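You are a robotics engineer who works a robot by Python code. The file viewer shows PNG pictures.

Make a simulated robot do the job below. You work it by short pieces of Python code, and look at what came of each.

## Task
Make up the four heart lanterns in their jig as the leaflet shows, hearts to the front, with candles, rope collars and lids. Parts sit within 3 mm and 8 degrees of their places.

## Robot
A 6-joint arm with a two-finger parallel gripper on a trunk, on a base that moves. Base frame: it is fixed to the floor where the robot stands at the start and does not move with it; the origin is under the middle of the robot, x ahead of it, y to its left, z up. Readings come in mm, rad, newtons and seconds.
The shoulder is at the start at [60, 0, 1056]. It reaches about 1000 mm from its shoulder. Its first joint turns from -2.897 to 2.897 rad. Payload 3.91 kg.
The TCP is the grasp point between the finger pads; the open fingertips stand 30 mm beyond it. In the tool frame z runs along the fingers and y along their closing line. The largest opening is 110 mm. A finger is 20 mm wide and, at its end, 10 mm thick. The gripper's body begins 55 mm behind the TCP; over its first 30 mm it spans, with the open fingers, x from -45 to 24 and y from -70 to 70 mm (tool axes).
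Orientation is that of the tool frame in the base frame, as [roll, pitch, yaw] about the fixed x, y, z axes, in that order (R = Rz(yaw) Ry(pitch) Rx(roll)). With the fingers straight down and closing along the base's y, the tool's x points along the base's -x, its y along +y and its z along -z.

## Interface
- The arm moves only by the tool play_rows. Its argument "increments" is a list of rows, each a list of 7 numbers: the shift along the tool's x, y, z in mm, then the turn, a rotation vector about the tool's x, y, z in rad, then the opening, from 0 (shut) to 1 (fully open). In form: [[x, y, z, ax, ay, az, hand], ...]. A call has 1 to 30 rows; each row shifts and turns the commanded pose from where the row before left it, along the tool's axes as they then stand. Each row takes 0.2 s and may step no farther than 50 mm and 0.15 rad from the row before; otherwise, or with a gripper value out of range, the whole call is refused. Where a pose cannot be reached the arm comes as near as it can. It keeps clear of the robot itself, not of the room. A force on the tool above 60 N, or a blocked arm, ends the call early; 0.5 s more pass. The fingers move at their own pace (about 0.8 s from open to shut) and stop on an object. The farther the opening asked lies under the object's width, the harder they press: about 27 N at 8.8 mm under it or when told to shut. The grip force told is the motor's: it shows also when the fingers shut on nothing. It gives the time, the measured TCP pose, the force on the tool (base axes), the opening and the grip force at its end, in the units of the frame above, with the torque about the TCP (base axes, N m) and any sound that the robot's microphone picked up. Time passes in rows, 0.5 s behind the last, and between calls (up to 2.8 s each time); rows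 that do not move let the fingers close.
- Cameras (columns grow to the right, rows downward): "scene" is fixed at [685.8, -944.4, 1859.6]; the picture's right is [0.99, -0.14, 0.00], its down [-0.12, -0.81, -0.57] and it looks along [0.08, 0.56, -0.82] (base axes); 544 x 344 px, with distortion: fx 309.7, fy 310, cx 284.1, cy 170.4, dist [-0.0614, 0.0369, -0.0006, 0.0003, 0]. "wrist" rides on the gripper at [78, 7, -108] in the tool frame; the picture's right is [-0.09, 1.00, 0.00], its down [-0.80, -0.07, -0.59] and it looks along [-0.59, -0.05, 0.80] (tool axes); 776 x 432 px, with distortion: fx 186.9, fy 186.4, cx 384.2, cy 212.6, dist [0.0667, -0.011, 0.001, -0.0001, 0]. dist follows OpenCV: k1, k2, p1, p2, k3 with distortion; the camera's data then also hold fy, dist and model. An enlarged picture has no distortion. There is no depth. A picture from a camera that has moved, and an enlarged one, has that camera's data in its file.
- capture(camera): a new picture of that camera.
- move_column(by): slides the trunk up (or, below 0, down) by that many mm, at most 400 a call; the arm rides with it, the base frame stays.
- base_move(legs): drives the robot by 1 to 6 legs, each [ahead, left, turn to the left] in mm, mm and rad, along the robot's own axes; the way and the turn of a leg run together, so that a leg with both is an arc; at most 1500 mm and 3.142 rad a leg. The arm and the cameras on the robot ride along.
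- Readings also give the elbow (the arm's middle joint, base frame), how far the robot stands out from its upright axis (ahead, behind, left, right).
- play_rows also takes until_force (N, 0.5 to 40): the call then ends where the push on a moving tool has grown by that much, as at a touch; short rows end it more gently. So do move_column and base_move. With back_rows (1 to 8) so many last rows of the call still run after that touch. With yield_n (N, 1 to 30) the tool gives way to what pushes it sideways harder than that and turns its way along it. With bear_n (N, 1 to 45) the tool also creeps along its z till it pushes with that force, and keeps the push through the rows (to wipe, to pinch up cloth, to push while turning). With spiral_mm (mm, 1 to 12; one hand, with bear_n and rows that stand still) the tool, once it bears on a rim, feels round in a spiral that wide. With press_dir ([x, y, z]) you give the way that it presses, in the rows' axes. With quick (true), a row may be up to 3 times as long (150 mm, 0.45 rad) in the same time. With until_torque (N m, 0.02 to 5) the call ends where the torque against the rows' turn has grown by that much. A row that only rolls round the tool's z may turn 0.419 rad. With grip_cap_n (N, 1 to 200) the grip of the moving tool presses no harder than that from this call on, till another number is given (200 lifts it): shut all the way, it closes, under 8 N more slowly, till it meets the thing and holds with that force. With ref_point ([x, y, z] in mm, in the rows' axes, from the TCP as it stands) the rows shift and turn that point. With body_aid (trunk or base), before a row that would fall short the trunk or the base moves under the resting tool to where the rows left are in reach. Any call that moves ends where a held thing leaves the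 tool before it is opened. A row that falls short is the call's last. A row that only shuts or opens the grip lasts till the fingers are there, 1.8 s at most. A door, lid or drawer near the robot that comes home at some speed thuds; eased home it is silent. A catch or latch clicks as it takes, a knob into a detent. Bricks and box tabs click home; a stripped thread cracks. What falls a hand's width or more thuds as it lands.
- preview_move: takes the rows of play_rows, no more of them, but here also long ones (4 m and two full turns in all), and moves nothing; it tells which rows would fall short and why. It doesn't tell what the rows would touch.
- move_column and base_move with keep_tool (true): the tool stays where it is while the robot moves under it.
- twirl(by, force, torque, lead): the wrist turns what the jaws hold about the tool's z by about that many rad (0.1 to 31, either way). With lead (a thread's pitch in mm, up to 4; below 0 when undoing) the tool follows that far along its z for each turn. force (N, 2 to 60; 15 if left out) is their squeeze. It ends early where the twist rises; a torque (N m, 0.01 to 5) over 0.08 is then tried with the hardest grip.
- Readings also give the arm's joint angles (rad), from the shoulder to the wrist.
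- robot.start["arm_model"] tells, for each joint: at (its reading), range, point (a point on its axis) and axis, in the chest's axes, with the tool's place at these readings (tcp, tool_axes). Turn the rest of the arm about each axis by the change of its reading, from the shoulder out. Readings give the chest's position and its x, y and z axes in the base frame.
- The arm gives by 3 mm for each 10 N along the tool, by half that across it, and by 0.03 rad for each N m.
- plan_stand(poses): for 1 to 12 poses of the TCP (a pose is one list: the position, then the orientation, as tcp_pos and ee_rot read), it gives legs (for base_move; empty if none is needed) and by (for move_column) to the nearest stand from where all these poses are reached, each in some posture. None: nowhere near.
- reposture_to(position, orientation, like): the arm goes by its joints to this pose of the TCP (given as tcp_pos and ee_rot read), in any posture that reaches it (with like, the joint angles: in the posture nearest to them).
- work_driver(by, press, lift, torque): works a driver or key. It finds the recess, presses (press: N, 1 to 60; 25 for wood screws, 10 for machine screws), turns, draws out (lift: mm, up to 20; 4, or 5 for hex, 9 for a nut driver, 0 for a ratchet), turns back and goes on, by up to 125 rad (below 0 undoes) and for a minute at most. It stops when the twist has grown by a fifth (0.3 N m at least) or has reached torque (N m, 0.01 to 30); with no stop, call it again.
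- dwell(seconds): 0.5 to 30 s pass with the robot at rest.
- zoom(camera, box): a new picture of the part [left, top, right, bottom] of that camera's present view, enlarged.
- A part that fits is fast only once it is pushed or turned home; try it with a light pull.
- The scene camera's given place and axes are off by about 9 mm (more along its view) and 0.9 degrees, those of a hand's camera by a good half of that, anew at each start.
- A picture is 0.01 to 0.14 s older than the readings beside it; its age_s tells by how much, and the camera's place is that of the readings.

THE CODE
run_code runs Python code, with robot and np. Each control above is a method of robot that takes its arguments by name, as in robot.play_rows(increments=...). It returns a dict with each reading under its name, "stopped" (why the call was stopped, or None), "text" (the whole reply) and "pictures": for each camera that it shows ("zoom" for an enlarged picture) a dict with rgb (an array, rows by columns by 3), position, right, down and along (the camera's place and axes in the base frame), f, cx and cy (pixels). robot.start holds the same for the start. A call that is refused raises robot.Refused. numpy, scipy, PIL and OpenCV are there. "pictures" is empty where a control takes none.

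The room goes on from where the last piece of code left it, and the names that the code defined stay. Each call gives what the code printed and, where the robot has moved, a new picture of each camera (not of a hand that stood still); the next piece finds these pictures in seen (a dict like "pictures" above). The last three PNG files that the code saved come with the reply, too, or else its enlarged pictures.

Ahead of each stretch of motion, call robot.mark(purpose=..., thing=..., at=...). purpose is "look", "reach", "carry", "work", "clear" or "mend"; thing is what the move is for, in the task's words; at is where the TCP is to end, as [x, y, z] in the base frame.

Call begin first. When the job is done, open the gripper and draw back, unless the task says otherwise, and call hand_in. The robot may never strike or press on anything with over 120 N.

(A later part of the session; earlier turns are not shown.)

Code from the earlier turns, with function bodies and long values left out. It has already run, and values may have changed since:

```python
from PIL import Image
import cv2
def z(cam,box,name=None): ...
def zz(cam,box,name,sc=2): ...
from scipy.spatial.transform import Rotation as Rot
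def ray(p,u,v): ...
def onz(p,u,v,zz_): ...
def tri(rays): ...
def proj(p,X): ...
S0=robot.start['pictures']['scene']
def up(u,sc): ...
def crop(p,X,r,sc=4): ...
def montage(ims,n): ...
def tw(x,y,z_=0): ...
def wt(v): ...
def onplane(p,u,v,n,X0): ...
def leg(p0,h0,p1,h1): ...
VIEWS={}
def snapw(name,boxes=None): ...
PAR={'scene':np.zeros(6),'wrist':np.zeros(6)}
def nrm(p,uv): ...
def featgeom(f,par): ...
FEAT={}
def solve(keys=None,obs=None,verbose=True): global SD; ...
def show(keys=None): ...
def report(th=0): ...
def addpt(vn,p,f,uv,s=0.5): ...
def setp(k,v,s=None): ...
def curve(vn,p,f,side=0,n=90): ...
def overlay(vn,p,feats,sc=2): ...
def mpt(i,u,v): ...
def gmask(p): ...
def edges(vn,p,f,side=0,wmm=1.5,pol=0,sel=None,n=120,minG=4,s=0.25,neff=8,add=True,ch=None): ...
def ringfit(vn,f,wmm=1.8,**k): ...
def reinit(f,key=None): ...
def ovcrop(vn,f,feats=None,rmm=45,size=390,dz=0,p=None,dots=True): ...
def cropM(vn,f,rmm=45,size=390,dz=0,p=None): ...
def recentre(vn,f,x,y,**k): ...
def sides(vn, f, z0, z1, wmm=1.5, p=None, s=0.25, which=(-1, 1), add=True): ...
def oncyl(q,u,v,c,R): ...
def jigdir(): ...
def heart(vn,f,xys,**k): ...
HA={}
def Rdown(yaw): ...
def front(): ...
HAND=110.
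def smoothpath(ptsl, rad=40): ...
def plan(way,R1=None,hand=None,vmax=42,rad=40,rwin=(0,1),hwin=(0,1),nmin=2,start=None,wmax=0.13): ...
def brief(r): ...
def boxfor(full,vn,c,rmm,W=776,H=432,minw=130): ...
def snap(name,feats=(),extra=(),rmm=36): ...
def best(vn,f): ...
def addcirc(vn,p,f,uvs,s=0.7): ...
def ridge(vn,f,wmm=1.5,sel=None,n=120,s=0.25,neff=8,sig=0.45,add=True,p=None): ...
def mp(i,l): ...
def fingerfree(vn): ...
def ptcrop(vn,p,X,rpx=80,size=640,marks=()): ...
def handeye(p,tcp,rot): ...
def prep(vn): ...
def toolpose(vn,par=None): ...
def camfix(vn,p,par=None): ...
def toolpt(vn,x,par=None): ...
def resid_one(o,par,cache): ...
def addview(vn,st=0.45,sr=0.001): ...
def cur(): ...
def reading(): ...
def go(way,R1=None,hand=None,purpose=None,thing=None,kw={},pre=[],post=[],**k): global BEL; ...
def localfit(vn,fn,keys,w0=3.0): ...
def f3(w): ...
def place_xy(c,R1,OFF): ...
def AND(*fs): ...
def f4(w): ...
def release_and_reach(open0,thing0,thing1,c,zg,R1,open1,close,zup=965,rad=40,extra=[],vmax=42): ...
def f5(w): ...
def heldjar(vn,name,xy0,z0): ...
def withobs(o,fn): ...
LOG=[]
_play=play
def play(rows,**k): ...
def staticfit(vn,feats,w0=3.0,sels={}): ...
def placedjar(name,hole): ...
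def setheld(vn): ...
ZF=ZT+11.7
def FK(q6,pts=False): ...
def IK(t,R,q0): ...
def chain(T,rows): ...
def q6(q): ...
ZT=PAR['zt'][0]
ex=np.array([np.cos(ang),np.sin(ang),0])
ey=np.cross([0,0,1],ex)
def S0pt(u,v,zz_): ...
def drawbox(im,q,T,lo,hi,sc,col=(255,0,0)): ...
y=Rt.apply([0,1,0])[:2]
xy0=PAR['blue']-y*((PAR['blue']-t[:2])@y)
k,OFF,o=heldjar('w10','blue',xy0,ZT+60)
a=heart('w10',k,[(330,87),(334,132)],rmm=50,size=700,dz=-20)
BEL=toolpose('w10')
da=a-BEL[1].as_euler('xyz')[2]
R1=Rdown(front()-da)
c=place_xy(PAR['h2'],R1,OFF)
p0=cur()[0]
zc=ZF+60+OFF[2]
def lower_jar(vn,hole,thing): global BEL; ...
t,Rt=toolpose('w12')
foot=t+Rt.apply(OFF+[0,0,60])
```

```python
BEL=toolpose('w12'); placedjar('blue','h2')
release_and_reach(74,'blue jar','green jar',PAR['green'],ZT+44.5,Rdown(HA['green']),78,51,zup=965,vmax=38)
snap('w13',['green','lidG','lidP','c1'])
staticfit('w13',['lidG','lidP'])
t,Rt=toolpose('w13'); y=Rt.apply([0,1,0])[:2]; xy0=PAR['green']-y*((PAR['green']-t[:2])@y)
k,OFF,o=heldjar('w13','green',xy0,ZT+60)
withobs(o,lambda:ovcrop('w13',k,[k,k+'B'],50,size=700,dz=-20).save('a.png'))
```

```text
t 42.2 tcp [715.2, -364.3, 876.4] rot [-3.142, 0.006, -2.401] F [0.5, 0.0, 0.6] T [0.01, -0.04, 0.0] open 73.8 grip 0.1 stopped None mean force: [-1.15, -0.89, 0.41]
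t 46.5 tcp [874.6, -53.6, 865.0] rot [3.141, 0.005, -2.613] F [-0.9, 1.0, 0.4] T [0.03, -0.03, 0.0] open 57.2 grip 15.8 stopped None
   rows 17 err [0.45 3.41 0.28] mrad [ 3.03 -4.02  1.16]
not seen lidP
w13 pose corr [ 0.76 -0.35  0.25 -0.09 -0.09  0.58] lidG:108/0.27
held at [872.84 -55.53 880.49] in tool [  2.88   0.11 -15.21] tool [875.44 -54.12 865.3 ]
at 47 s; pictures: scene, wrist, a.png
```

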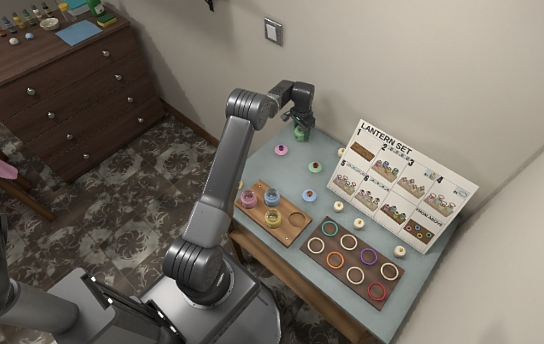

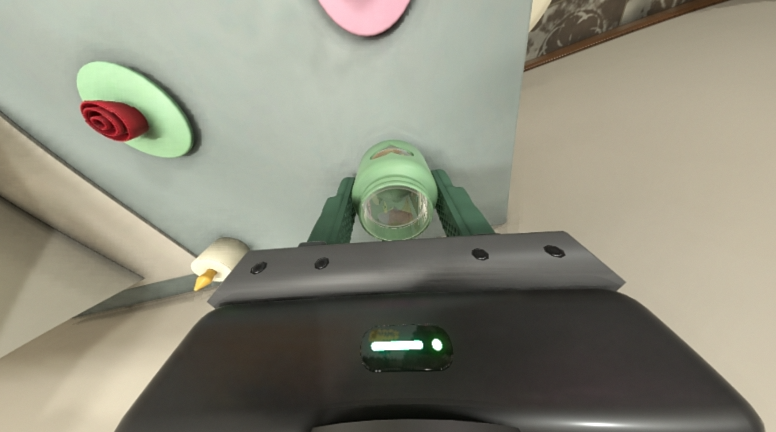

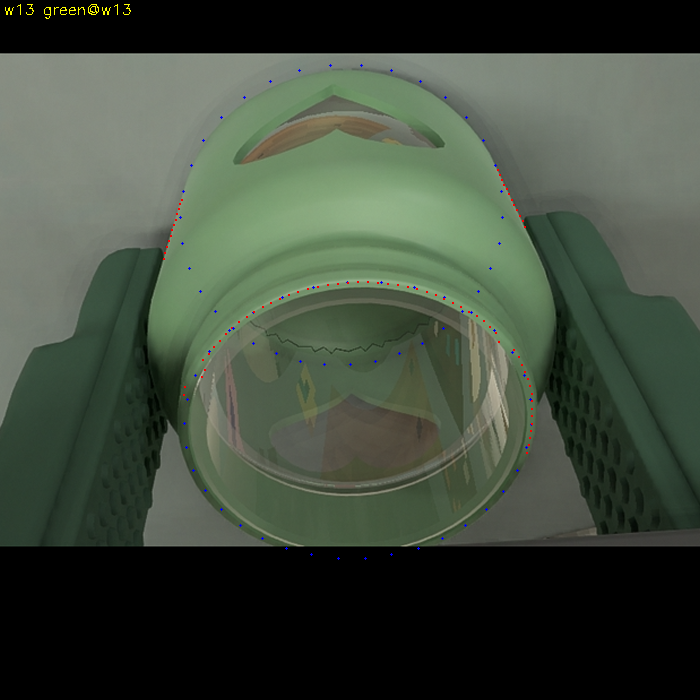

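```python
def analyse(i0=0,T0_=None):
    C=T0_ or toolpose('w5'); qc=None
    for L in LOG[i0:]:
        A=(np.array(L['tcp']),Rot.from_euler('xyz',L['rot'])); qa=IK(*A,q6(L['q'])); ch=chain(C,L['rows']); 
        if L['stopped']:
            j=np.argmin([abs(c[0][2]-A[0][2]) for c in ch]); C=(np.r_[ch[j][0][:2],A[0][2]],ch[j][1])
        else: C=ch[-1]
        qs=[IK(*c,qa) for c in ch[-6:]]; qc=IK(*C,qa)
        d=np.diff(qs,axis=0) if len(qs)>1 else np.zeros((1,6)); lastd=[next((int(np.sign(x)) for x in d[::-1,j] if abs(x)>3e-4),0) for j in range(6)]
        print('n%2d'%len(L['rows']),'S' if L['stopped'] else ' ','pos',np.array2string(A[0]-C[0],precision=1),'rot',np.array2string((A[1]*C[1].inv()).as_rotvec()*1e3,precision=0),'q',np.array2string((qa-qc)*1e3,precision=0),lastd)
    return C
C=analyse()
```

```text
n11   pos [-1.7 -5.1 -1.3] rot [-4.  2. -7.] q [ 5.  0. 12. -2. -8.  3.] [1, 1, 1, -1, -1, -1]
n 4   pos [-2.  -2.9 -0.3] rot [-2. -6. -4.] q [ -4.  -3.  15. -15. -14.  21.] [-1, 1, -1, 1, -1, -1]
n 8 S pos [-2.8 -3.3  0. ] rot [-2. -6. -4.] q [ -5.  -4.  17. -17. -16.  25.] [0, 1, 1, 0, -1, 0]
n 1   pos [-1.2 -2.8 -2.3] rot [-4. -3. -3.] q [ -1.   6.  10. -12. -15.  14.] [0, 0, 0, 0, 0, 0]
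n14   pos [-1.8 -4.5 -1. ] rot [-4. -6. -3.] q [ -0.  -9.  25.  -7. -15.   5.] [1, 1, 1, 0, -1, -1]
n 5   pos [-0.5 -5.2 -3. ] rot [-3. -1. -2.] q [  3.  -4.  19.  -3. -13.  -1.] [1, 1, 1, 0, -1, -1]
n13   pos [-0.4 -4.9  1.6] rot [-3.  3.  1.] q [  7.  -8.   8.   3.   4. -10.] [-1, 1, 1, 1, -1, 1]
n 9 S pos [-0.7 -4.8  0. ] rot [-4.  4.  1.] q [  6.  -3.   8.   4.   0. -10.] [0, 1, 1, 0, -1, 0]
n 1   pos [-1.1 -2.9  0. ] rot [ 1. -5.  1.] q [ -1.  -4.  13.  -9. -12.   9.] [0, 0, 0, 0, 0, 0]
n17   pos [-1.1 -1.1 -1. ] rot [-1. -1.  1.] q [-1. -2.  8. -1. -5.  0.] [0, 1, 1, 0, -1, 1]
at 47 s; pictures: none, as the robot has not moved
```

```python
CMD=(C[0]+[-1.3,-3.7,-0.7],Rot.from_rotvec(np.array([-2.5,-1.7,-1.3])*1e-3)*C[1])
def play(rows,**k):
    global CMD
    r=_play(rows,**k); A=reading(); ch=chain(CMD,rows); prev=CMD
    if r['stopped']:
        P_=np.array([CMD[0]]+[c[0] for c in ch]); tt=np.linspace(0,len(P_)-1,len(P_)*20); Q=np.stack([np.interp(tt,np.arange(len(P_)),P_[:,i]) for i in range(3)],1)
        j=np.argmin(np.linalg.norm(Q-A[0],axis=1)); CMD=(Q[j],ch[max(0,int(round(tt[j]))-1)][1])
    else: CMD=ch[-1]
    e=A[0]-CMD[0]; er=(A[1]*CMD[1].inv()).as_rotvec(); free=np.linalg.norm(r['contact_force'])<3
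    LOG.append(dict(rows=rows,kw=k,tcp=r['tcp_pos'],rot=r['ee_rot'],q=r['joint angles'],stopped=r['stopped'],F=r['contact_force'],e=e,er=er))
    print('   vs chain',np.array2string(e,precision=1),np.array2string(er*1e3,precision=0))
    if free: CMD=(CMD[0]+0.12*e,Rot.from_rotvec(0.12*er)*CMD[1])
    return r
a=heart('w13',k,[(333,87),(336,129)],rmm=50,size=700,dz=-20); da=a-toolpose('w13')[1].as_euler('xyz')[2]; print(np.degrees(da))
BEL=CMD
R1=Rdown(front()-da); c=place_xy(PAR['h4'],R1,OFF); p0=cur()[0]; zc=ZF+60+OFF[2]
way=[np.r_[p0[:2],932],tw(215,250,932),np.r_[c,932],np.r_[c,zc+16]]
rows,X,Rs=plan(way,R1,None,rad=[45,80,35],rwin=(0.1,0.9),vmax=38); print([wt(x).round() for x in X])
go(way,R1,None,'carry','green jar',rad=[45,80,35],rwin=(0.1,0.9),vmax=38)
snap('w14',['blueJ','yellowJ','pinkJ','cr1','teal','cr2','orange','c2','c3'],extra=[[320,135,470,219]])
staticfit('w14',['blueJ','yellowJ','pinkJ','cr1','teal','cr2','orange'])
t,Rt=toolpose('w14'); foot=t+Rt.apply(OFF+[0,0,60]); print(t,'pocket floor - foot',np.r_[PAR['h4'],ZF]-foot)
setheld('w14'); ovcrop('w14','held',['h4','held','heldB'],50,size=700,dz=-30,p=VIEWS['w14']['tiles'][-1]).save('a.png')
```

```text
green@w13 angle from jig front -12.6 h below rim 48.0
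green@w13 angle from jig front -12.4 h below rim 29.4
-0.7046521211151965
[array([ 95., 458., 865.]), array([ 95., 458., 873.]), array([ 95., 458., 894.]), array([102., 445., 924.]), array([120., 416., 932.]), array([139., 385., 932.]), array([157., 355., 932.]), array([176., 324., 932.]), array([195., 294., 932.]), array([215., 265., 932.]), array([238., 237., 932.]), array([261., 211., 932.]), array([287., 185., 932.]), array([312., 160., 932.]), array([333., 139., 920.]), array([337., 135., 900.]), array([337., 135., 893.])]
t 50.2 tcp [798.1, -452.4, 892.1] rot [3.14, 0.0, -2.391] F [0.8, -0.2, -1.2] T [-0.01, -0.03, -0.01] open 57.0 grip 16.6 stopped None
   vs chain [-0.1  0.3 -0.6] [1. 1. 2.]
   rows 16 err [-0.08  0.29 -0.61] mrad [1.17 1.08 2.45]
not seen pinkJ
not seen c2
not seen c3
w14 pose corr [ 0.46 -0.52  0.4  -1.   -1.36  0.32] blueJ:108/0.08 yellowJ:101/0.10 cr1:120/0.15 cr1:120/0.19 teal:71/0.22 teal:87/0.16 cr2:95/0.17 cr2:120/0.26 orange:120/0.12 orange:120/0.22
[ 799.36 -453.08  892.15] pocket floor - foot [ -1.25   0.42 -15.44]
at 50 s; pictures: scene, wrist, a.png
```

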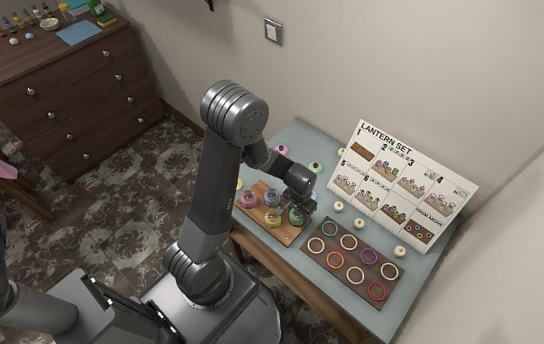

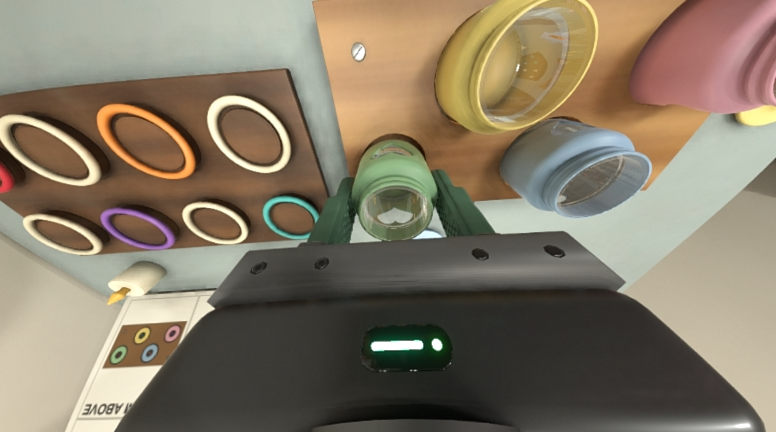

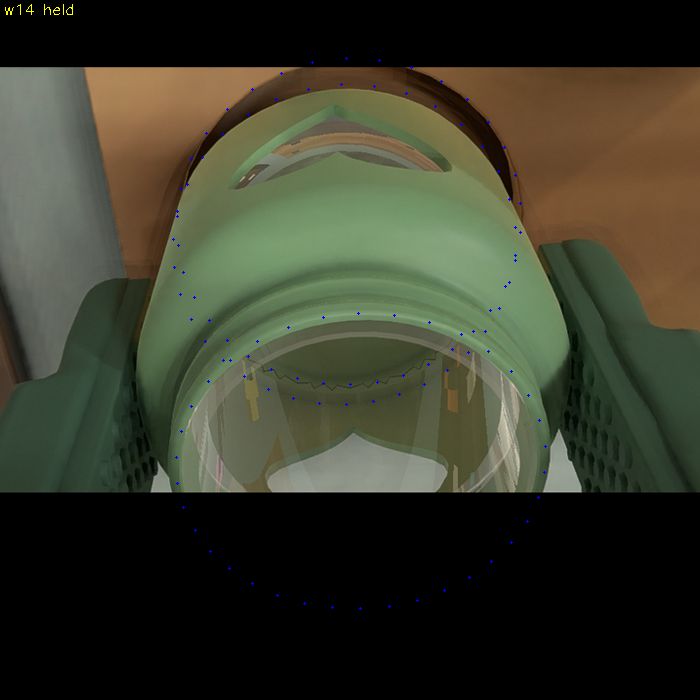

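```python
BEL=toolpose('w14'); t,Rt=BEL
foot=t+Rt.apply(OFF+[0,0,60]); d=np.r_[PAR['h4'],ZF]-foot; d[:2]*=0.75
go([t+[d[0],d[1],d[2]+11],t+d-[0,0,0.3]],None,None,'carry','green jar',rad=2,vmax=5,kw=dict(until_force=7),post=[HAND]*2)
snap('w15',['blueJ','yellowJ','cr1','orange'])
staticfit('w15',['blueJ','yellowJ','cr1','orange'])
t,Rt=toolpose('w15'); foot=t+Rt.apply(OFF+[0,0,60]); print(t,'pocket floor - foot',np.r_[PAR['h4'],ZF]-foot)
# candle profile from the side views
def profile_view(vn,f,p=None,size=700):
    p=p or best(vn,f); q=camfix(vn,p); c=np.r_[PAR[f],ZT]; v=c[:2]-q['position'][:2]; v/=np.linalg.norm(v); s=np.array([v[1],-v[0],0])
    g=np.mgrid[0:size,0:size]; X=c+((g[1]-size/2)/10)[...,None]*s+(65-g[0]/10)[...,None]*np.array([0,0,1.]); uv=proj(q,X.reshape(-1,3)).reshape(size,size,2).astype(np.float32)
    im=cv2.remap(p['rgb'],uv[...,0],uv[...,1],cv2.INTER_CUBIC)
    for h in range(0,65,5): cv2.line(im,(0,(65-h)*10),(25,(65-h)*10),(255,0,0),1); cv2.putText(im,str(h),(28,(65-h)*10+4),0,0.45,(255,0,0),1)
    for x in range(-30,31,5): cv2.line(im,(size//2+x*10,0),(size//2+x*10,15),(255,0,0),1)
    return Image.fromarray(im)
montage([profile_view('w5','c2'),profile_view('w2','c1'),profile_view('w10','c1'),profile_view('w3','lidY')],2).save('a.png')
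```

```text
t 52.2 tcp [797.7, -452.5, 877.3] rot [-3.141, 0.003, -2.392] F [0.6, 1.0, 0.1] T [0.09, -0.05, -0.03] open 57.0 grip 16.0 stopped stopped in row 8: the force on the tool changed by as much as was asked; the commanded pose now lies on the row's line, as far along as the tool got mean force: [0.42, -1.7, 1.68]
   vs chain [ 0.5 -0.2 -0. ] [ 1. -3.  1.]
   rows 8 err [-0.72  0.27  0.88] mrad [ 2.07 -1.18 -1.04]
w15 pose corr [ 0.13 -0.04 -0.04  0.09  0.62 -0.95] blueJ:76/0.09 yellowJ:100/0.11 cr1:120/0.15 cr1:120/0.19 orange:120/0.15 orange:120/0.23
[ 797.32 -452.78  877.35] pocket floor - foot [ 0.78  0.04 -0.63]
at 52 s; pictures: scene, wrist, a.png
```

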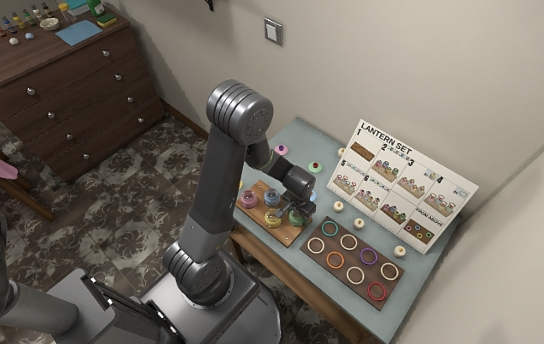

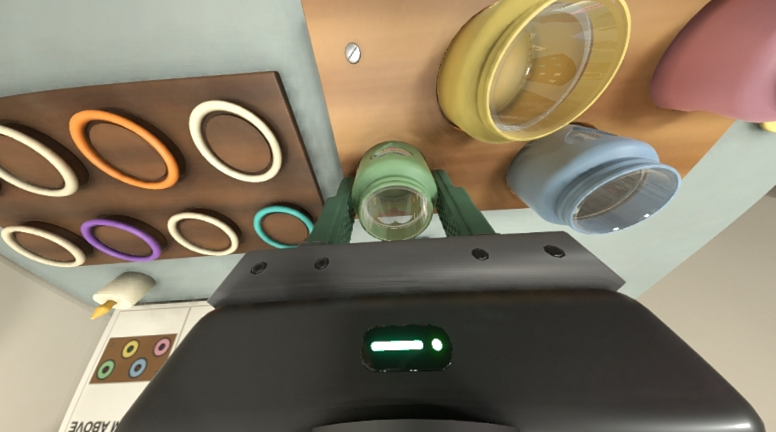

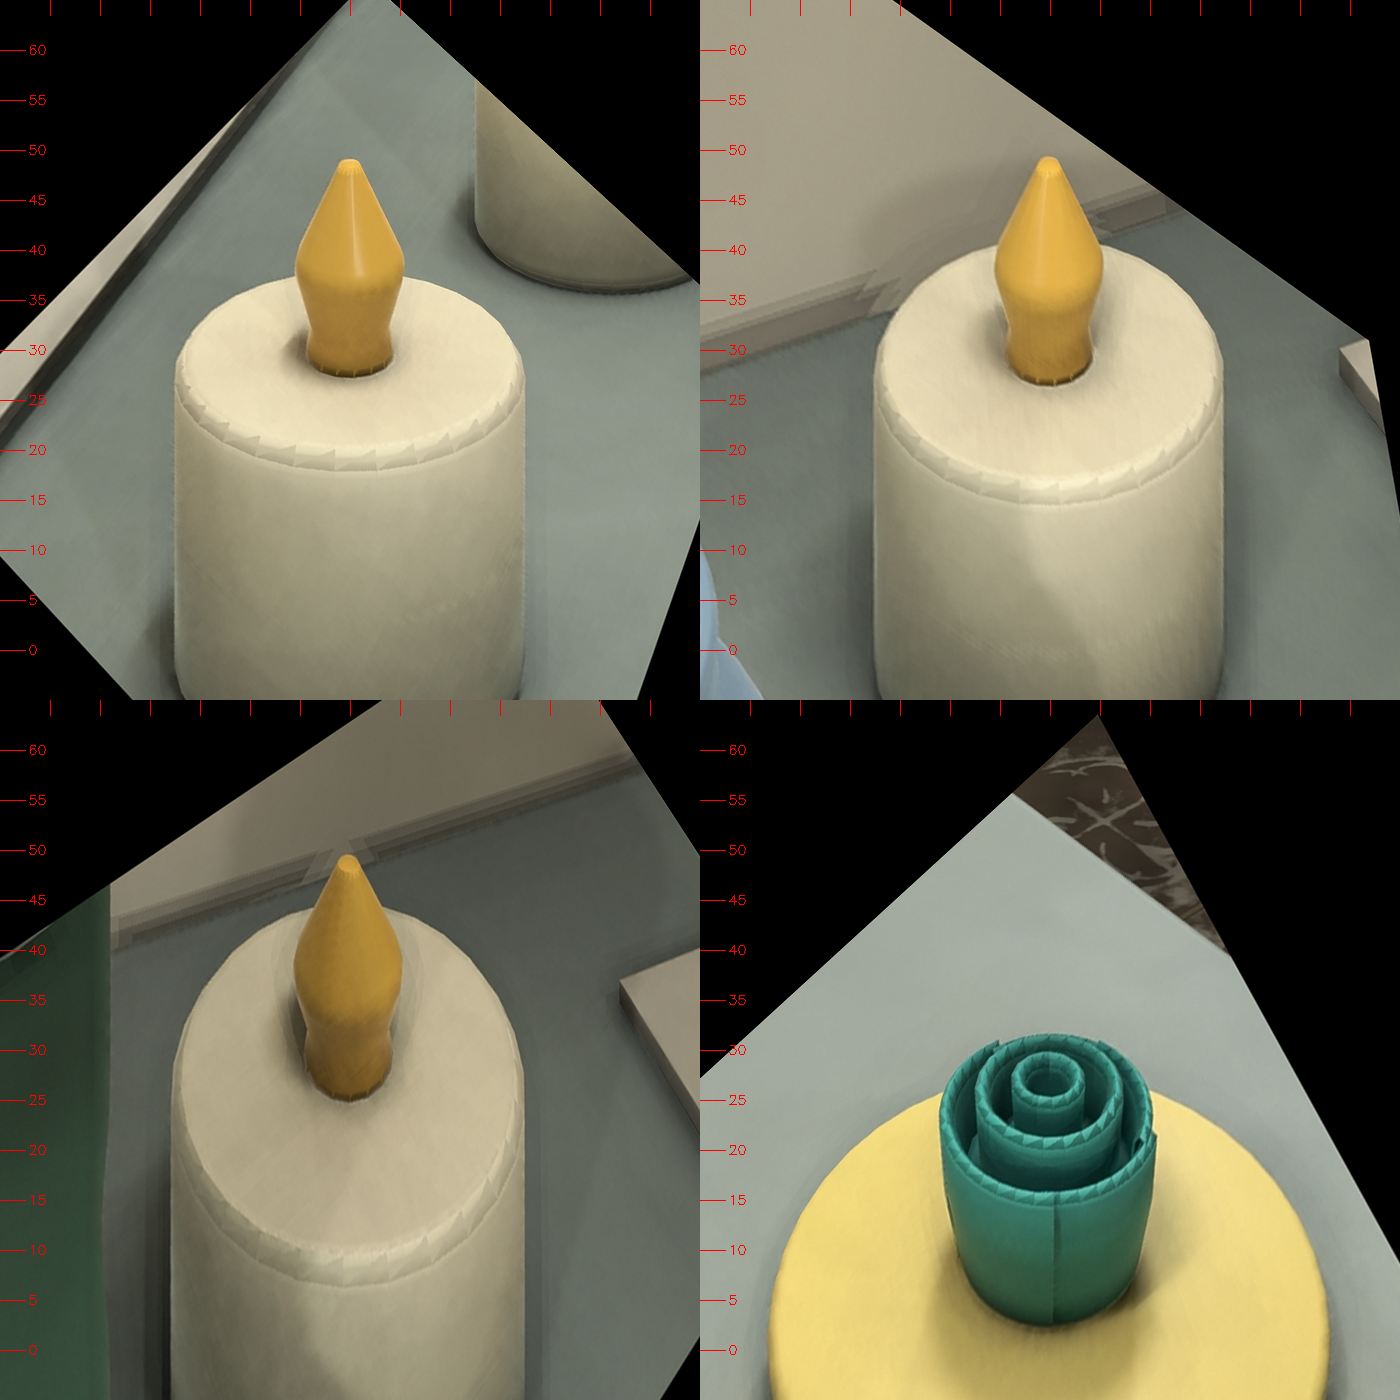

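```python
def rect(vn,p,o,a,b,size=700,ppm=10):
    q=camfix(vn,p); g=np.mgrid[0:size,0:size]; X=o+((g[1]-size/2)/ppm)[...,None]*a+((g[0]-size/2)/ppm)[...,None]*b
    uv=proj(q,X.reshape(-1,3)).reshape(size,size,2).astype(np.float32); im=cv2.remap(p['rgb'],uv[...,0],uv[...,1],cv2.INTER_CUBIC); im=(255*(im/255)**0.75).astype(np.uint8)
    for h in range(-int(size/2/ppm)//5*5,int(size/2/ppm),5):
        y=int(size/2+h*ppm); cv2.line(im,(0,y),(15,y),(255,0,0),1); cv2.putText(im,str(h),(18,y+4),0,0.4,(255,0,0),1); cv2.line(im,(y,0),(y,15),(255,0,0),1); cv2.putText(im,str(h),(y-8,28),0,0.4,(255,0,0),1)
    return Image.fromarray(im)
t,Rt=toolpose('w2'); ims=[]
for p,sg in ((VIEWS['w2']['tiles'][9],-1),(VIEWS['w2']['tiles'][10],1)):
    ims.append(rect('w2',p,t+Rt.apply([9.5,sg*42.1,10]),Rt.apply([0,1,0]),Rt.apply([0,0,1]),ppm=14))
ims.append(rect('w11',best('w11','yellowJ'),featgeom('yellowJ',PAR)[0],-ex,ey,ppm=13))
ims.append(rect('w9',best('w9','blue'),featgeom('blue',PAR)[0],-ex,ey,ppm=13))
montage(ims,2).save('a.png')
```

```text
at 52 s; pictures: a.png
```

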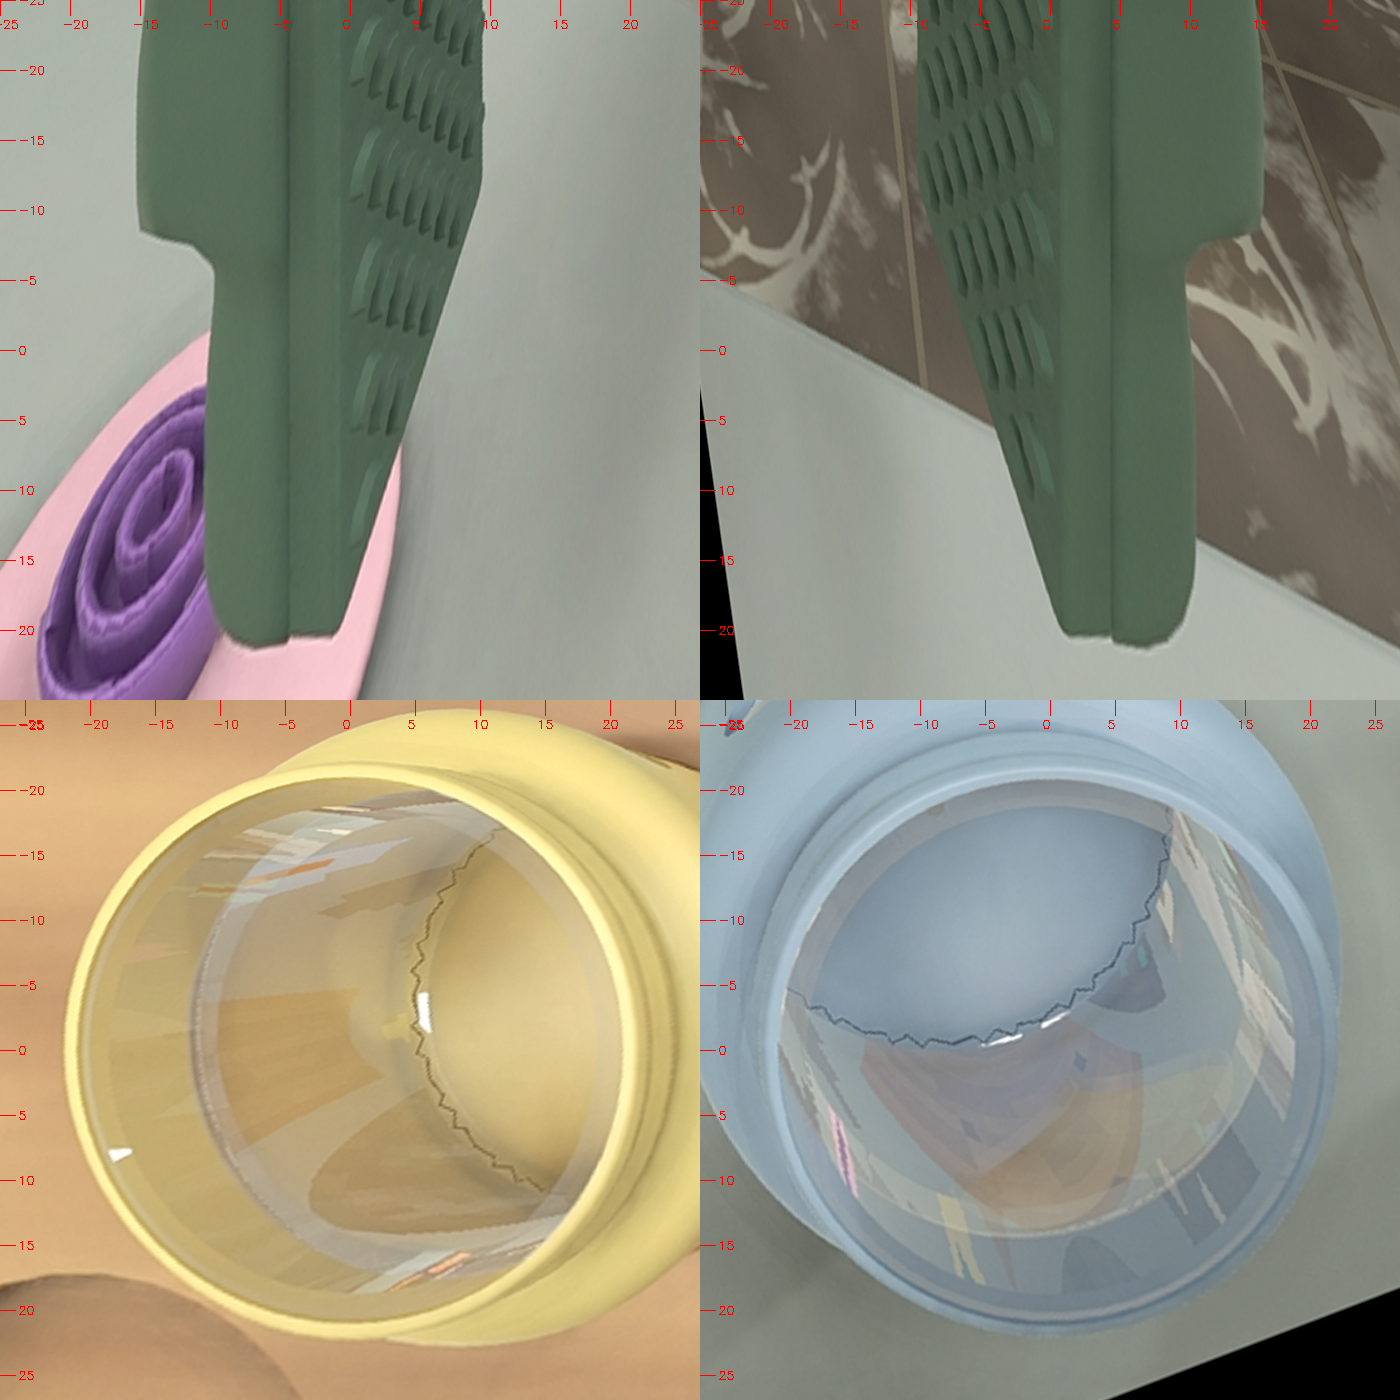

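```python
placedjar('green','h4'); solve(); ZT=PAR['zt'][0]; show(['wrist','zt','hfloor','c2','c3','c4','pinkJ','yellowJ','blueJ'])
R0=Rdown(front())
BEL=CMD
release_and_reach(74,'green jar','candle',PAR['c2'],ZT+63.5+13,R0,30,None,zup=955,rad=30,vmax=34)
snap('w16',['c2','c3','lidB','teal','cr2','purple','greenJ'])
staticfit('w16',['c2','c3','lidB','teal','cr2'])
t,Rt=toolpose('w16'); print('c2 in tool',Rt.inv().apply(featgeom('c2',PAR)[0]-t),t)
montage([ovcrop('w16','c2',rmm=30,size=700),profile_view('w16','c2')],2).save('a.png')
```

```text
wrist [-6.11  3.79  8.21  3.74 -4.21  2.42] +- [0.13 0.39 0.75 0.68 0.65 0.68]
zt [819.9] +- [0.9]
hfloor [12.46] +- [0.27]
c2 [ 956.12 -421.67] +- [0.34 0.35]
c3 [1013.12 -499.17] +- [0.41 0.39]
c4 [1124.73 -618.18] +- [0.56 0.46]
pinkJ [ 630.43 -360.68] +- [0.25 0.29]
yellowJ [ 710.43 -450.68] +- [0.26 0.25]
blueJ [ 715.82 -364.87] +- [0.28 0.33]
t 52.8 tcp [797.8, -452.4, 876.8] rot [-3.141, 0.003, -2.392] F [-1.1, 0.3, -0.6] T [-0.01, 0.01, 0.03] open 74.5 grip 0.1 stopped None mean force: [0.18, 0.52, -0.33]
   vs chain [ 0.5 -0.1 -0.5] [ 1. -2.  1.]
t 56.4 tcp [955.4, -422.7, 894.6] rot [3.14, -0.002, -2.405] F [0.9, -0.1, -1.1] T [0.0, 0.03, -0.05] open 30.1 grip 0.0 stopped None
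   vs chain [-0.8 -1.  -1.8] [-0.  3. -0.]
   rows 11 err [-0.72 -1.03 -1.8 ] mrad [-0.16  2.55  0.1 ]
not seen greenJ
w16 pose corr [ 1.31 -0.46 -0.82  0.38 -0.52 -0.59] c2:84/0.07 c3:119/0.10 lidB:120/0.15 teal:78/0.05 teal:83/0.12 cr2:91/0.09 cr2:101/0.14
c2 in tool [-0.2   1.05 44.84] [ 956.74 -422.66  894.04]
at 56 s; pictures: scene, wrist, a.png
```

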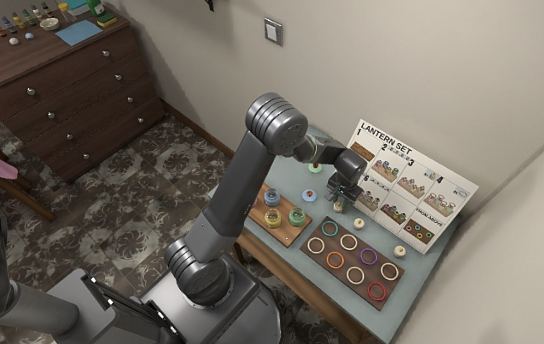

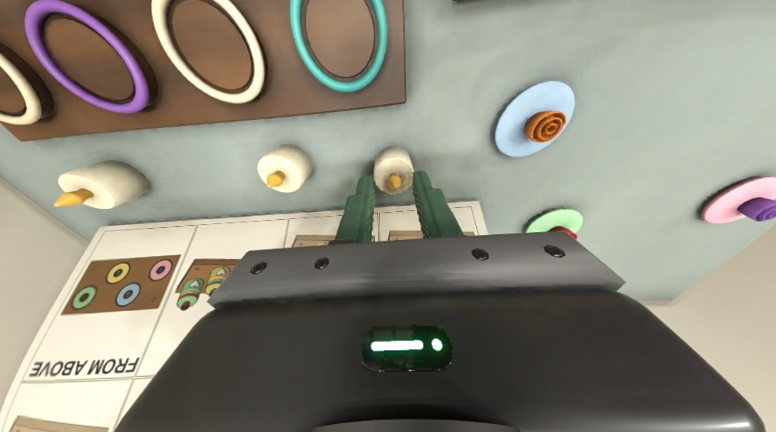

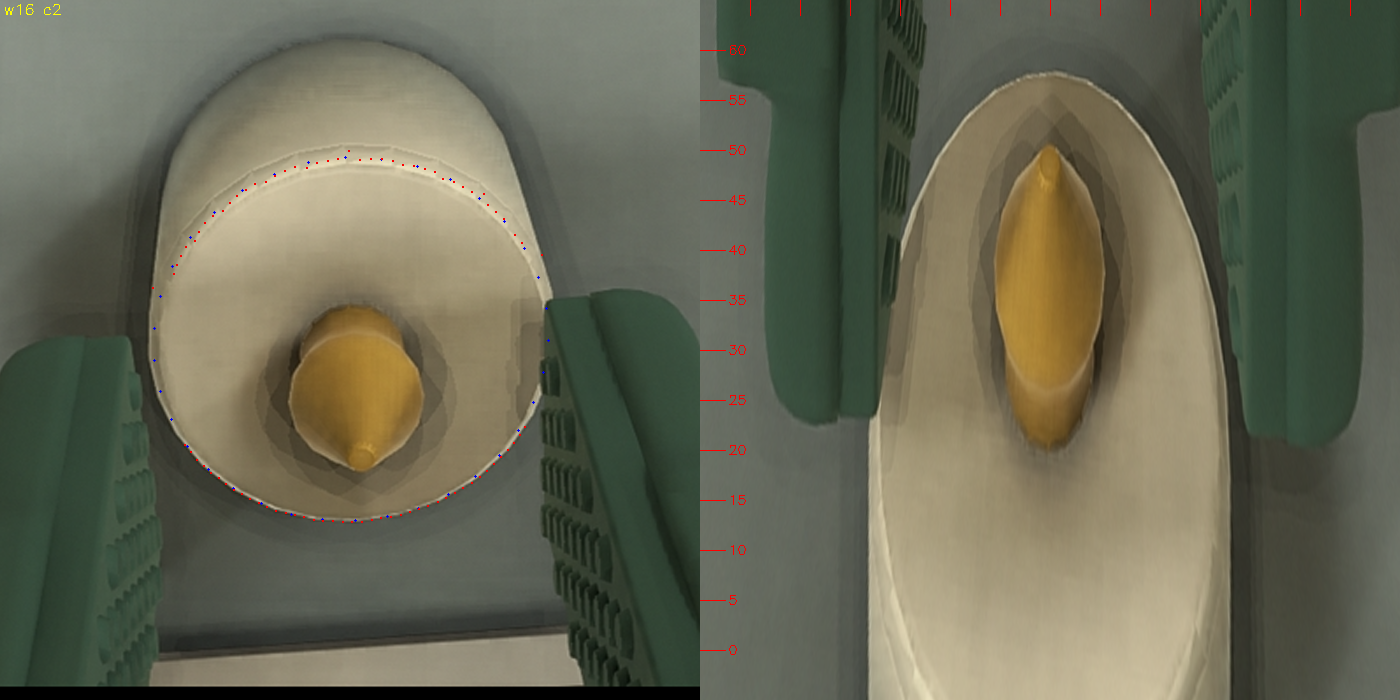

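```python
def grip_flame(vn,f,close=4):
    global BEL
    BEL=toolpose(vn); t,Rt=BEL; tip=t+Rt.apply([0,0,25]); d=np.r_[0.75*(PAR[f]-tip[:2]),ZT+63.2-t[2]]; print(d)
    go([t+d],None,24,'reach','candle',vmax=6,post=[close])
grip_flame('w16','c2')
snap('w17',['c2','c3','lidB','teal'])
staticfit('w17',['c3','lidB','teal'])
t,Rt=toolpose('w17'); print('c2 in tool',Rt.inv().apply(featgeom('c2',PAR)[0]-t),t)
def scene_at(X,name=None):
    u,v=proj(camfix('S0',S0),X)[0]; l=int(np.clip(u-45,0,544-90)); t_=int(np.clip(v-28,0,344-57)); return z('scene',[l,t_,l+90,t_+57])
ps=scene_at(featgeom('c2',PAR)[0])
montage([ovcrop('w17','c2',rmm=30,size=700),ovcrop('S0','c2',rmm=40,size=700,p=ps)],2).save('a.png')
```

```text
[ -0.43   0.71 -10.94]
t 57.7 tcp [955.4, -419.1, 884.8] rot [3.14, -0.004, -2.405] F [0.0, -0.2, -0.4] T [-0.02, 0.0, 0.01] open 9.4 grip 16.4 stopped None
   vs chain [-0.3  2.  -0.4] [-2.  4. -0.]
   rows 3 err [-0.9   2.85  1.7 ] mrad [-3.06  2.75  0.35]
w17 pose corr [ 0.64  0.03 -0.37  0.3  -0.28 -0.43] c3:116/0.09 lidB:120/0.14 teal:74/0.07 teal:78/0.09
c2 in tool [ 0.94 -2.17 35.47] [ 955.5  -419.41  884.67]
at 58 s; pictures: scene, wrist, a.png
```

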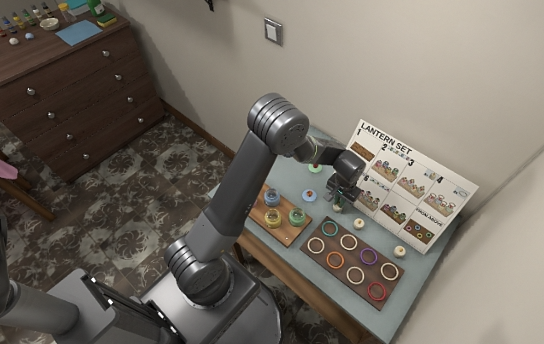

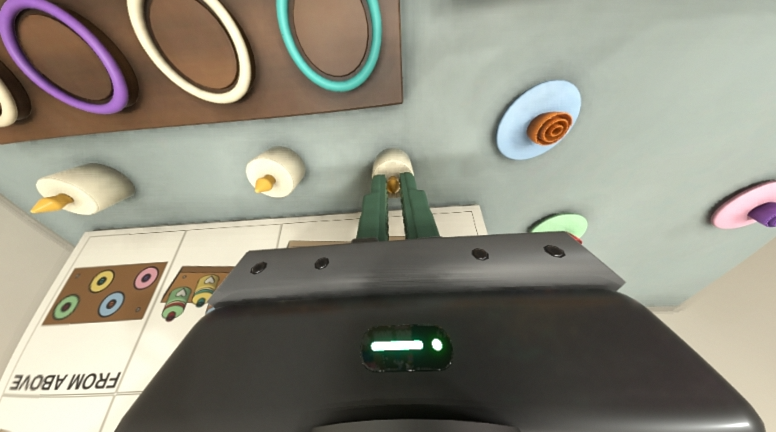

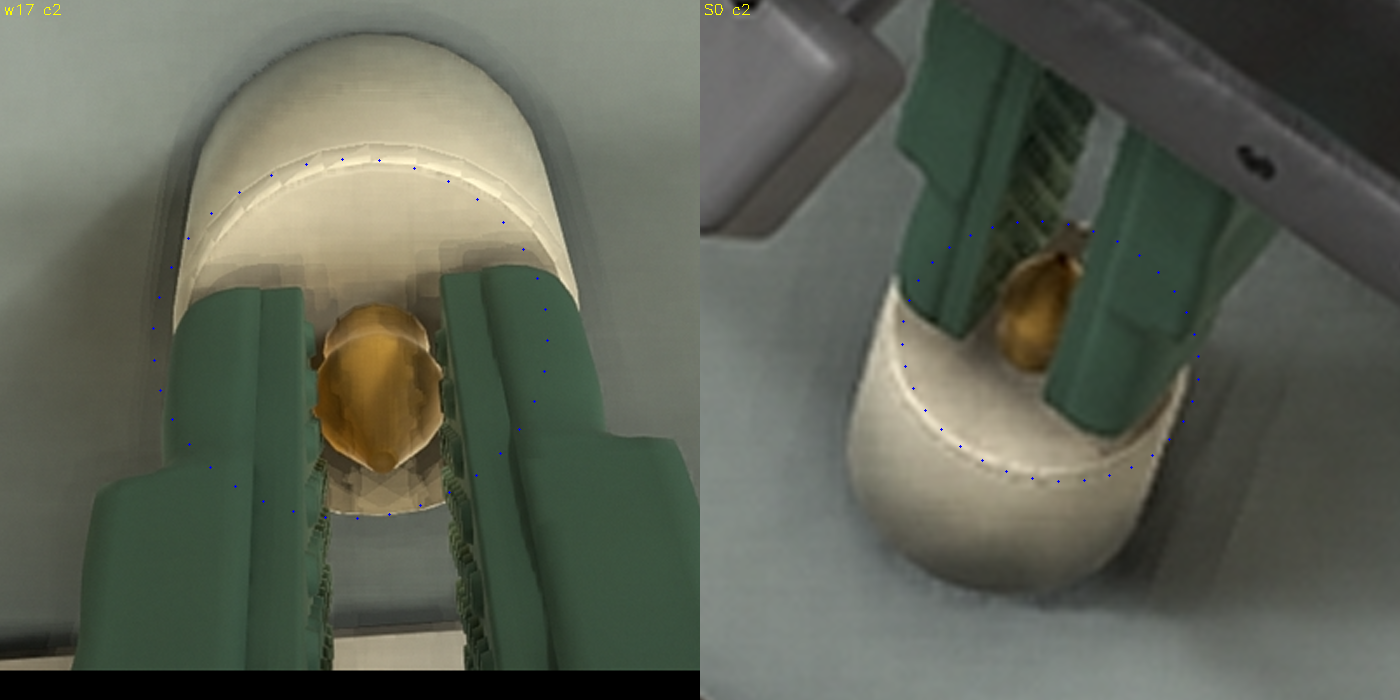

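```python
ZR=ZT+PAR['hfloor'][0]+PAR['hjar'][0]; print('rim',ZR)
def carry_candle(jar,off,zb,R1=None,pre=[]):
    global BEL
    BEL=CMD; R1=R1 or R0; p0=cur()[0]; c=place_xy(PAR[jar+'J'],R1,np.array([off*0.6,0,0]))
    go([np.r_[p0[:2],ZR+zb+32]]+pre+[np.r_[c,ZR+zb+32],np.r_[c,ZR+zb+8]],R1,None,'carry','candle',rad=[50]+[60]*len(pre)+[24],vmax=32)
carry_candle('green',1.3,64.8)
snap('w18',['greenJ','blueJ','yellowJ','cr1','teal'],extra=[[325,130,455,202]])
t,Rt=toolpose('w18'); ps=scene_at(t-[0,0,60])
montage([Image.fromarray(VIEWS['w18']['tiles'][-1]['rgb']),Image.fromarray(best('w18','greenJ')['rgb']),Image.fromarray(ps['rgb']).resize((776,494),Image.BICUBIC)],2).save('a.png')
```

```text
rim 892.3737966625332
t 60.4 tcp [793.0, -455.1, 966.3] rot [3.141, -0.002, -2.405] F [-0.2, 0.2, -0.6] T [0.01, 0.01, 0.01] open 9.4 grip 17.2 stopped None
   vs chain [-3.6 -1.1  1.1] [-1.  2.  0.]
   rows 11 err [-3.57 -1.05  1.13] mrad [-0.9   1.88  0.1 ]
at 60 s; pictures: scene, wrist, a.png
```

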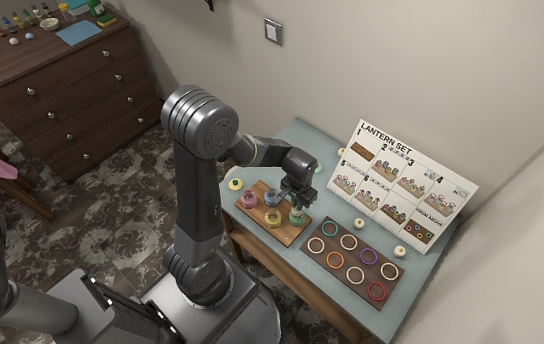

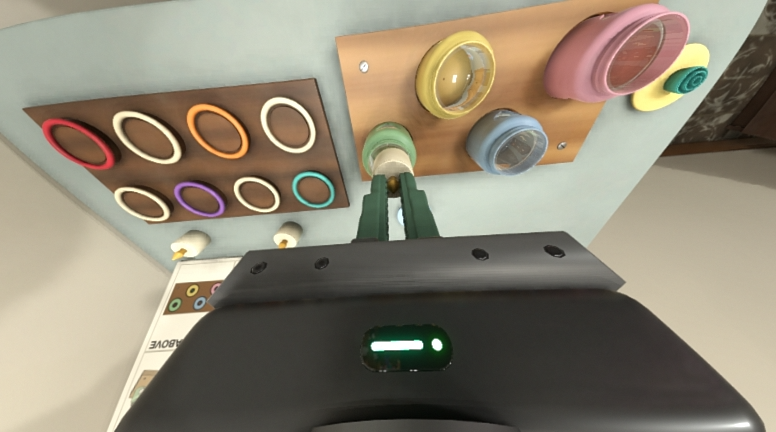

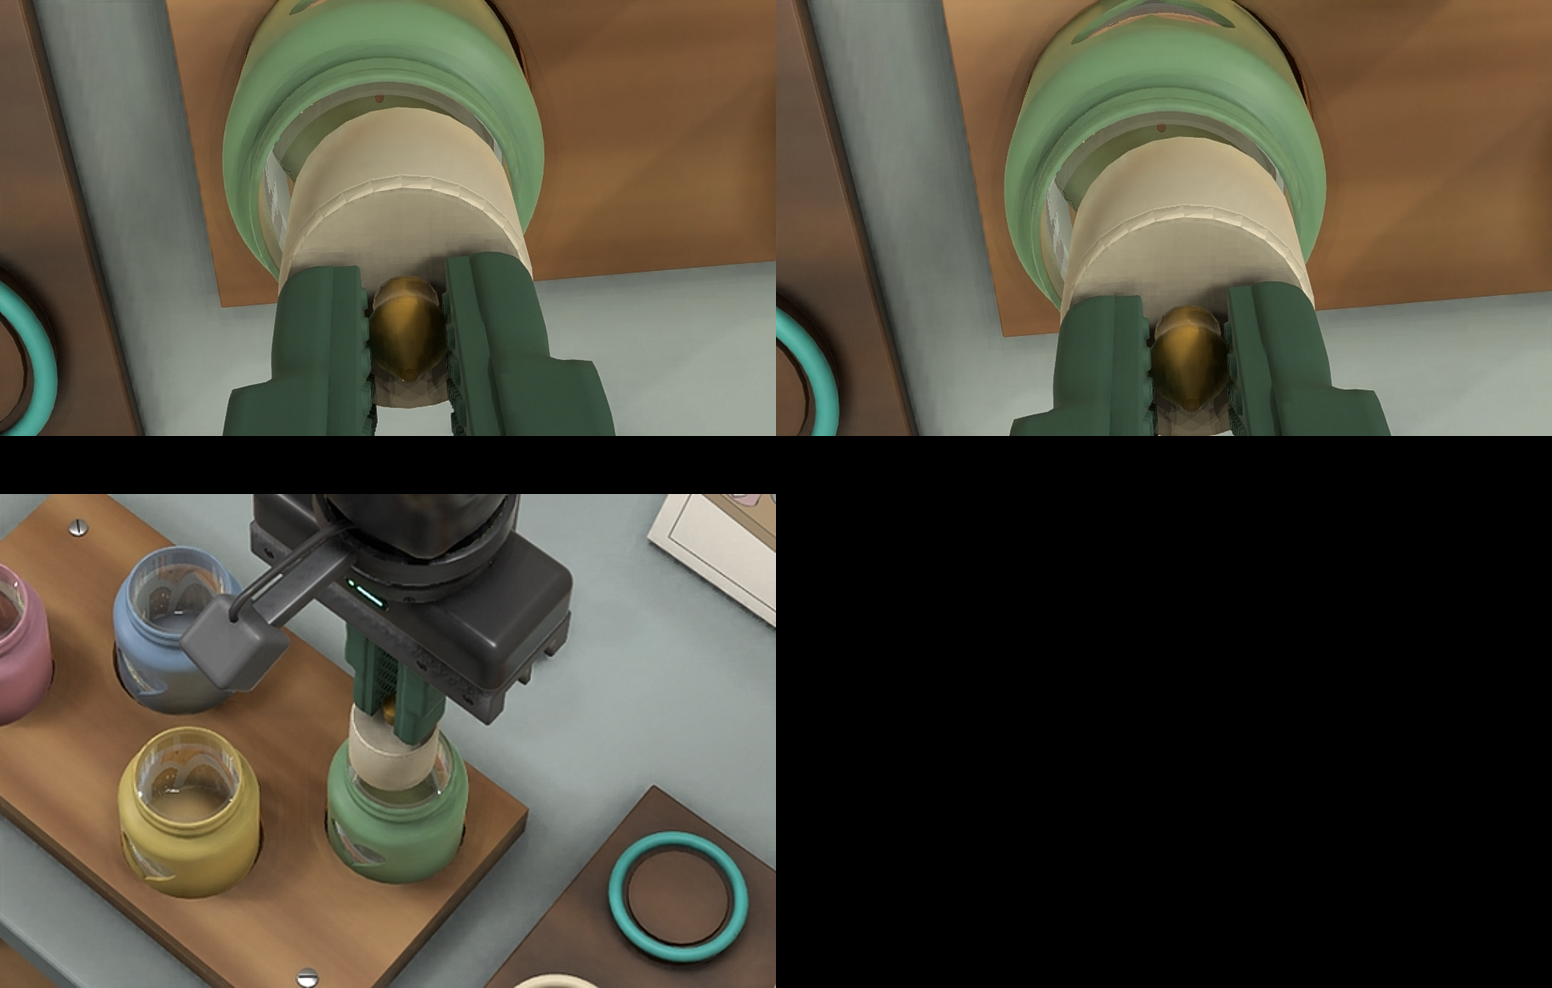

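```python
def occl_cyl(vn,c,R,z0,z1):
    # selector: false where an upright cylinder hides the point
    o=camfix(vn,VIEWS[vn]['full'])['position']
    def sel(fa,uv,X):
        for zz_ in np.linspace(z0,z1,8):
            if zz_<=X[2]: continue
            P_=o+(X-o)*(zz_-o[2])/(X[2]-o[2])
            if np.linalg.norm(P_[:2]-c[:2])<R: return False
        return True
    return sel
setp('rcb',1.2,0.01); setp('Rcb',16.3,0.01); setp('Rcs',17.5,0.01)
def heldcandle(vn,p,x0,ztop):
    t,Rt=toolpose(vn); T_=t+Rt.apply([x0,0,ztop]); B_=t+Rt.apply([x0,0,ztop+28.1]); kT='canT@'+vn; kB='canB@'+vn
    setp(kT,T_[:2]); setp(kB,B_[:2]); setp(kT+'z',T_[2],0.01); setp(kB+'z',B_[2],0.01)
    FEAT[kT]=dict(xy=kT,z=[kT+'z'],R='Rcan'); FEAT[kB]=dict(xy=kB,z=[kB+'z'],R='Rcb',r='rcb'); VIEWS[vn]['by'][kT]=VIEWS[vn]['by'][kB]=p; ff=fingerfree(vn)
    for w in (2.0,1.0,0.7):
        o=[ridge(vn,kT,w,sel=AND(ff,lambda fa,uv,X:fa<0),add=False,sig=0.5),edges(vn,p,kB,1,w,-1,sel=lambda fa,uv,X:fa<-0.15,add=False)]; o=[x for x in o if x]; solve([kT,kB],o)
    a=Rt.inv().apply(featgeom(kT,PAR)[0]-t); b=Rt.inv().apply(featgeom(kB,PAR)[0]-t); print(vn,'top in tool',a,'foot in tool',b)
    return kT,kB,a,b,o
kT,kB,a,b,o=heldcandle('w17',best('w17','c2'),1.0,35.47); im1=withobs(o,lambda:ovcrop('w17',kT,[kT,kB],30,size=700))
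kT,kB,a,b,o=heldcandle('w18',VIEWS['w18']['tiles'][-1],1.0,35.47)
t,Rt=toolpose('w18')
staticfit('w18',['greenJ','blueJ','yellowJ','cr1','teal'],sels={'greenJ':occl_cyl('w18',t,19,t[2]-66,t[2]-33)})
kT,kB,a,b,o=heldcandle('w18',VIEWS['w18']['tiles'][-1],1.0,35.47)
t,Rt=toolpose('w18'); print('rim in tool',Rt.inv().apply(featgeom('greenJ',PAR)[0]-t),t,PAR['greenJ'],PAR['h4'])
montage([im1,withobs(o,lambda:ovcrop('w18',kB,[kT,kB,'greenJ'],35,size=700)),ovcrop('S0','greenJ',['greenJ',kB],40,size=700,p=ps),ovcrop('S0','yellowJ',['yellowJ'],40,size=700,p=ps)],2).save('a.png')
```

```text
w17 top in tool [ 1.   -0.   35.47] foot in tool [ 1.06  0.43 63.57]
w18 top in tool [ 1.   -0.   35.47] foot in tool [ 1.26  0.3  63.57]
w18 pose corr [ 0.99 -0.01 -0.44  0.2  -0.41  1.14] greenJ:50/0.06 blueJ:120/0.05 yellowJ:120/0.08 cr1:120/0.11 cr1:120/0.08 teal:120/0.14 teal:120/0.09
w18 top in tool [ 1.   -0.   35.47] foot in tool [ 1.27  0.3  63.57]
rim in tool [-1.03 -2.1  73.51] [ 793.66 -454.27  965.88] [ 795.83 -455.14] [ 796.2  -454.28]
at 60 s; pictures: a.png
```

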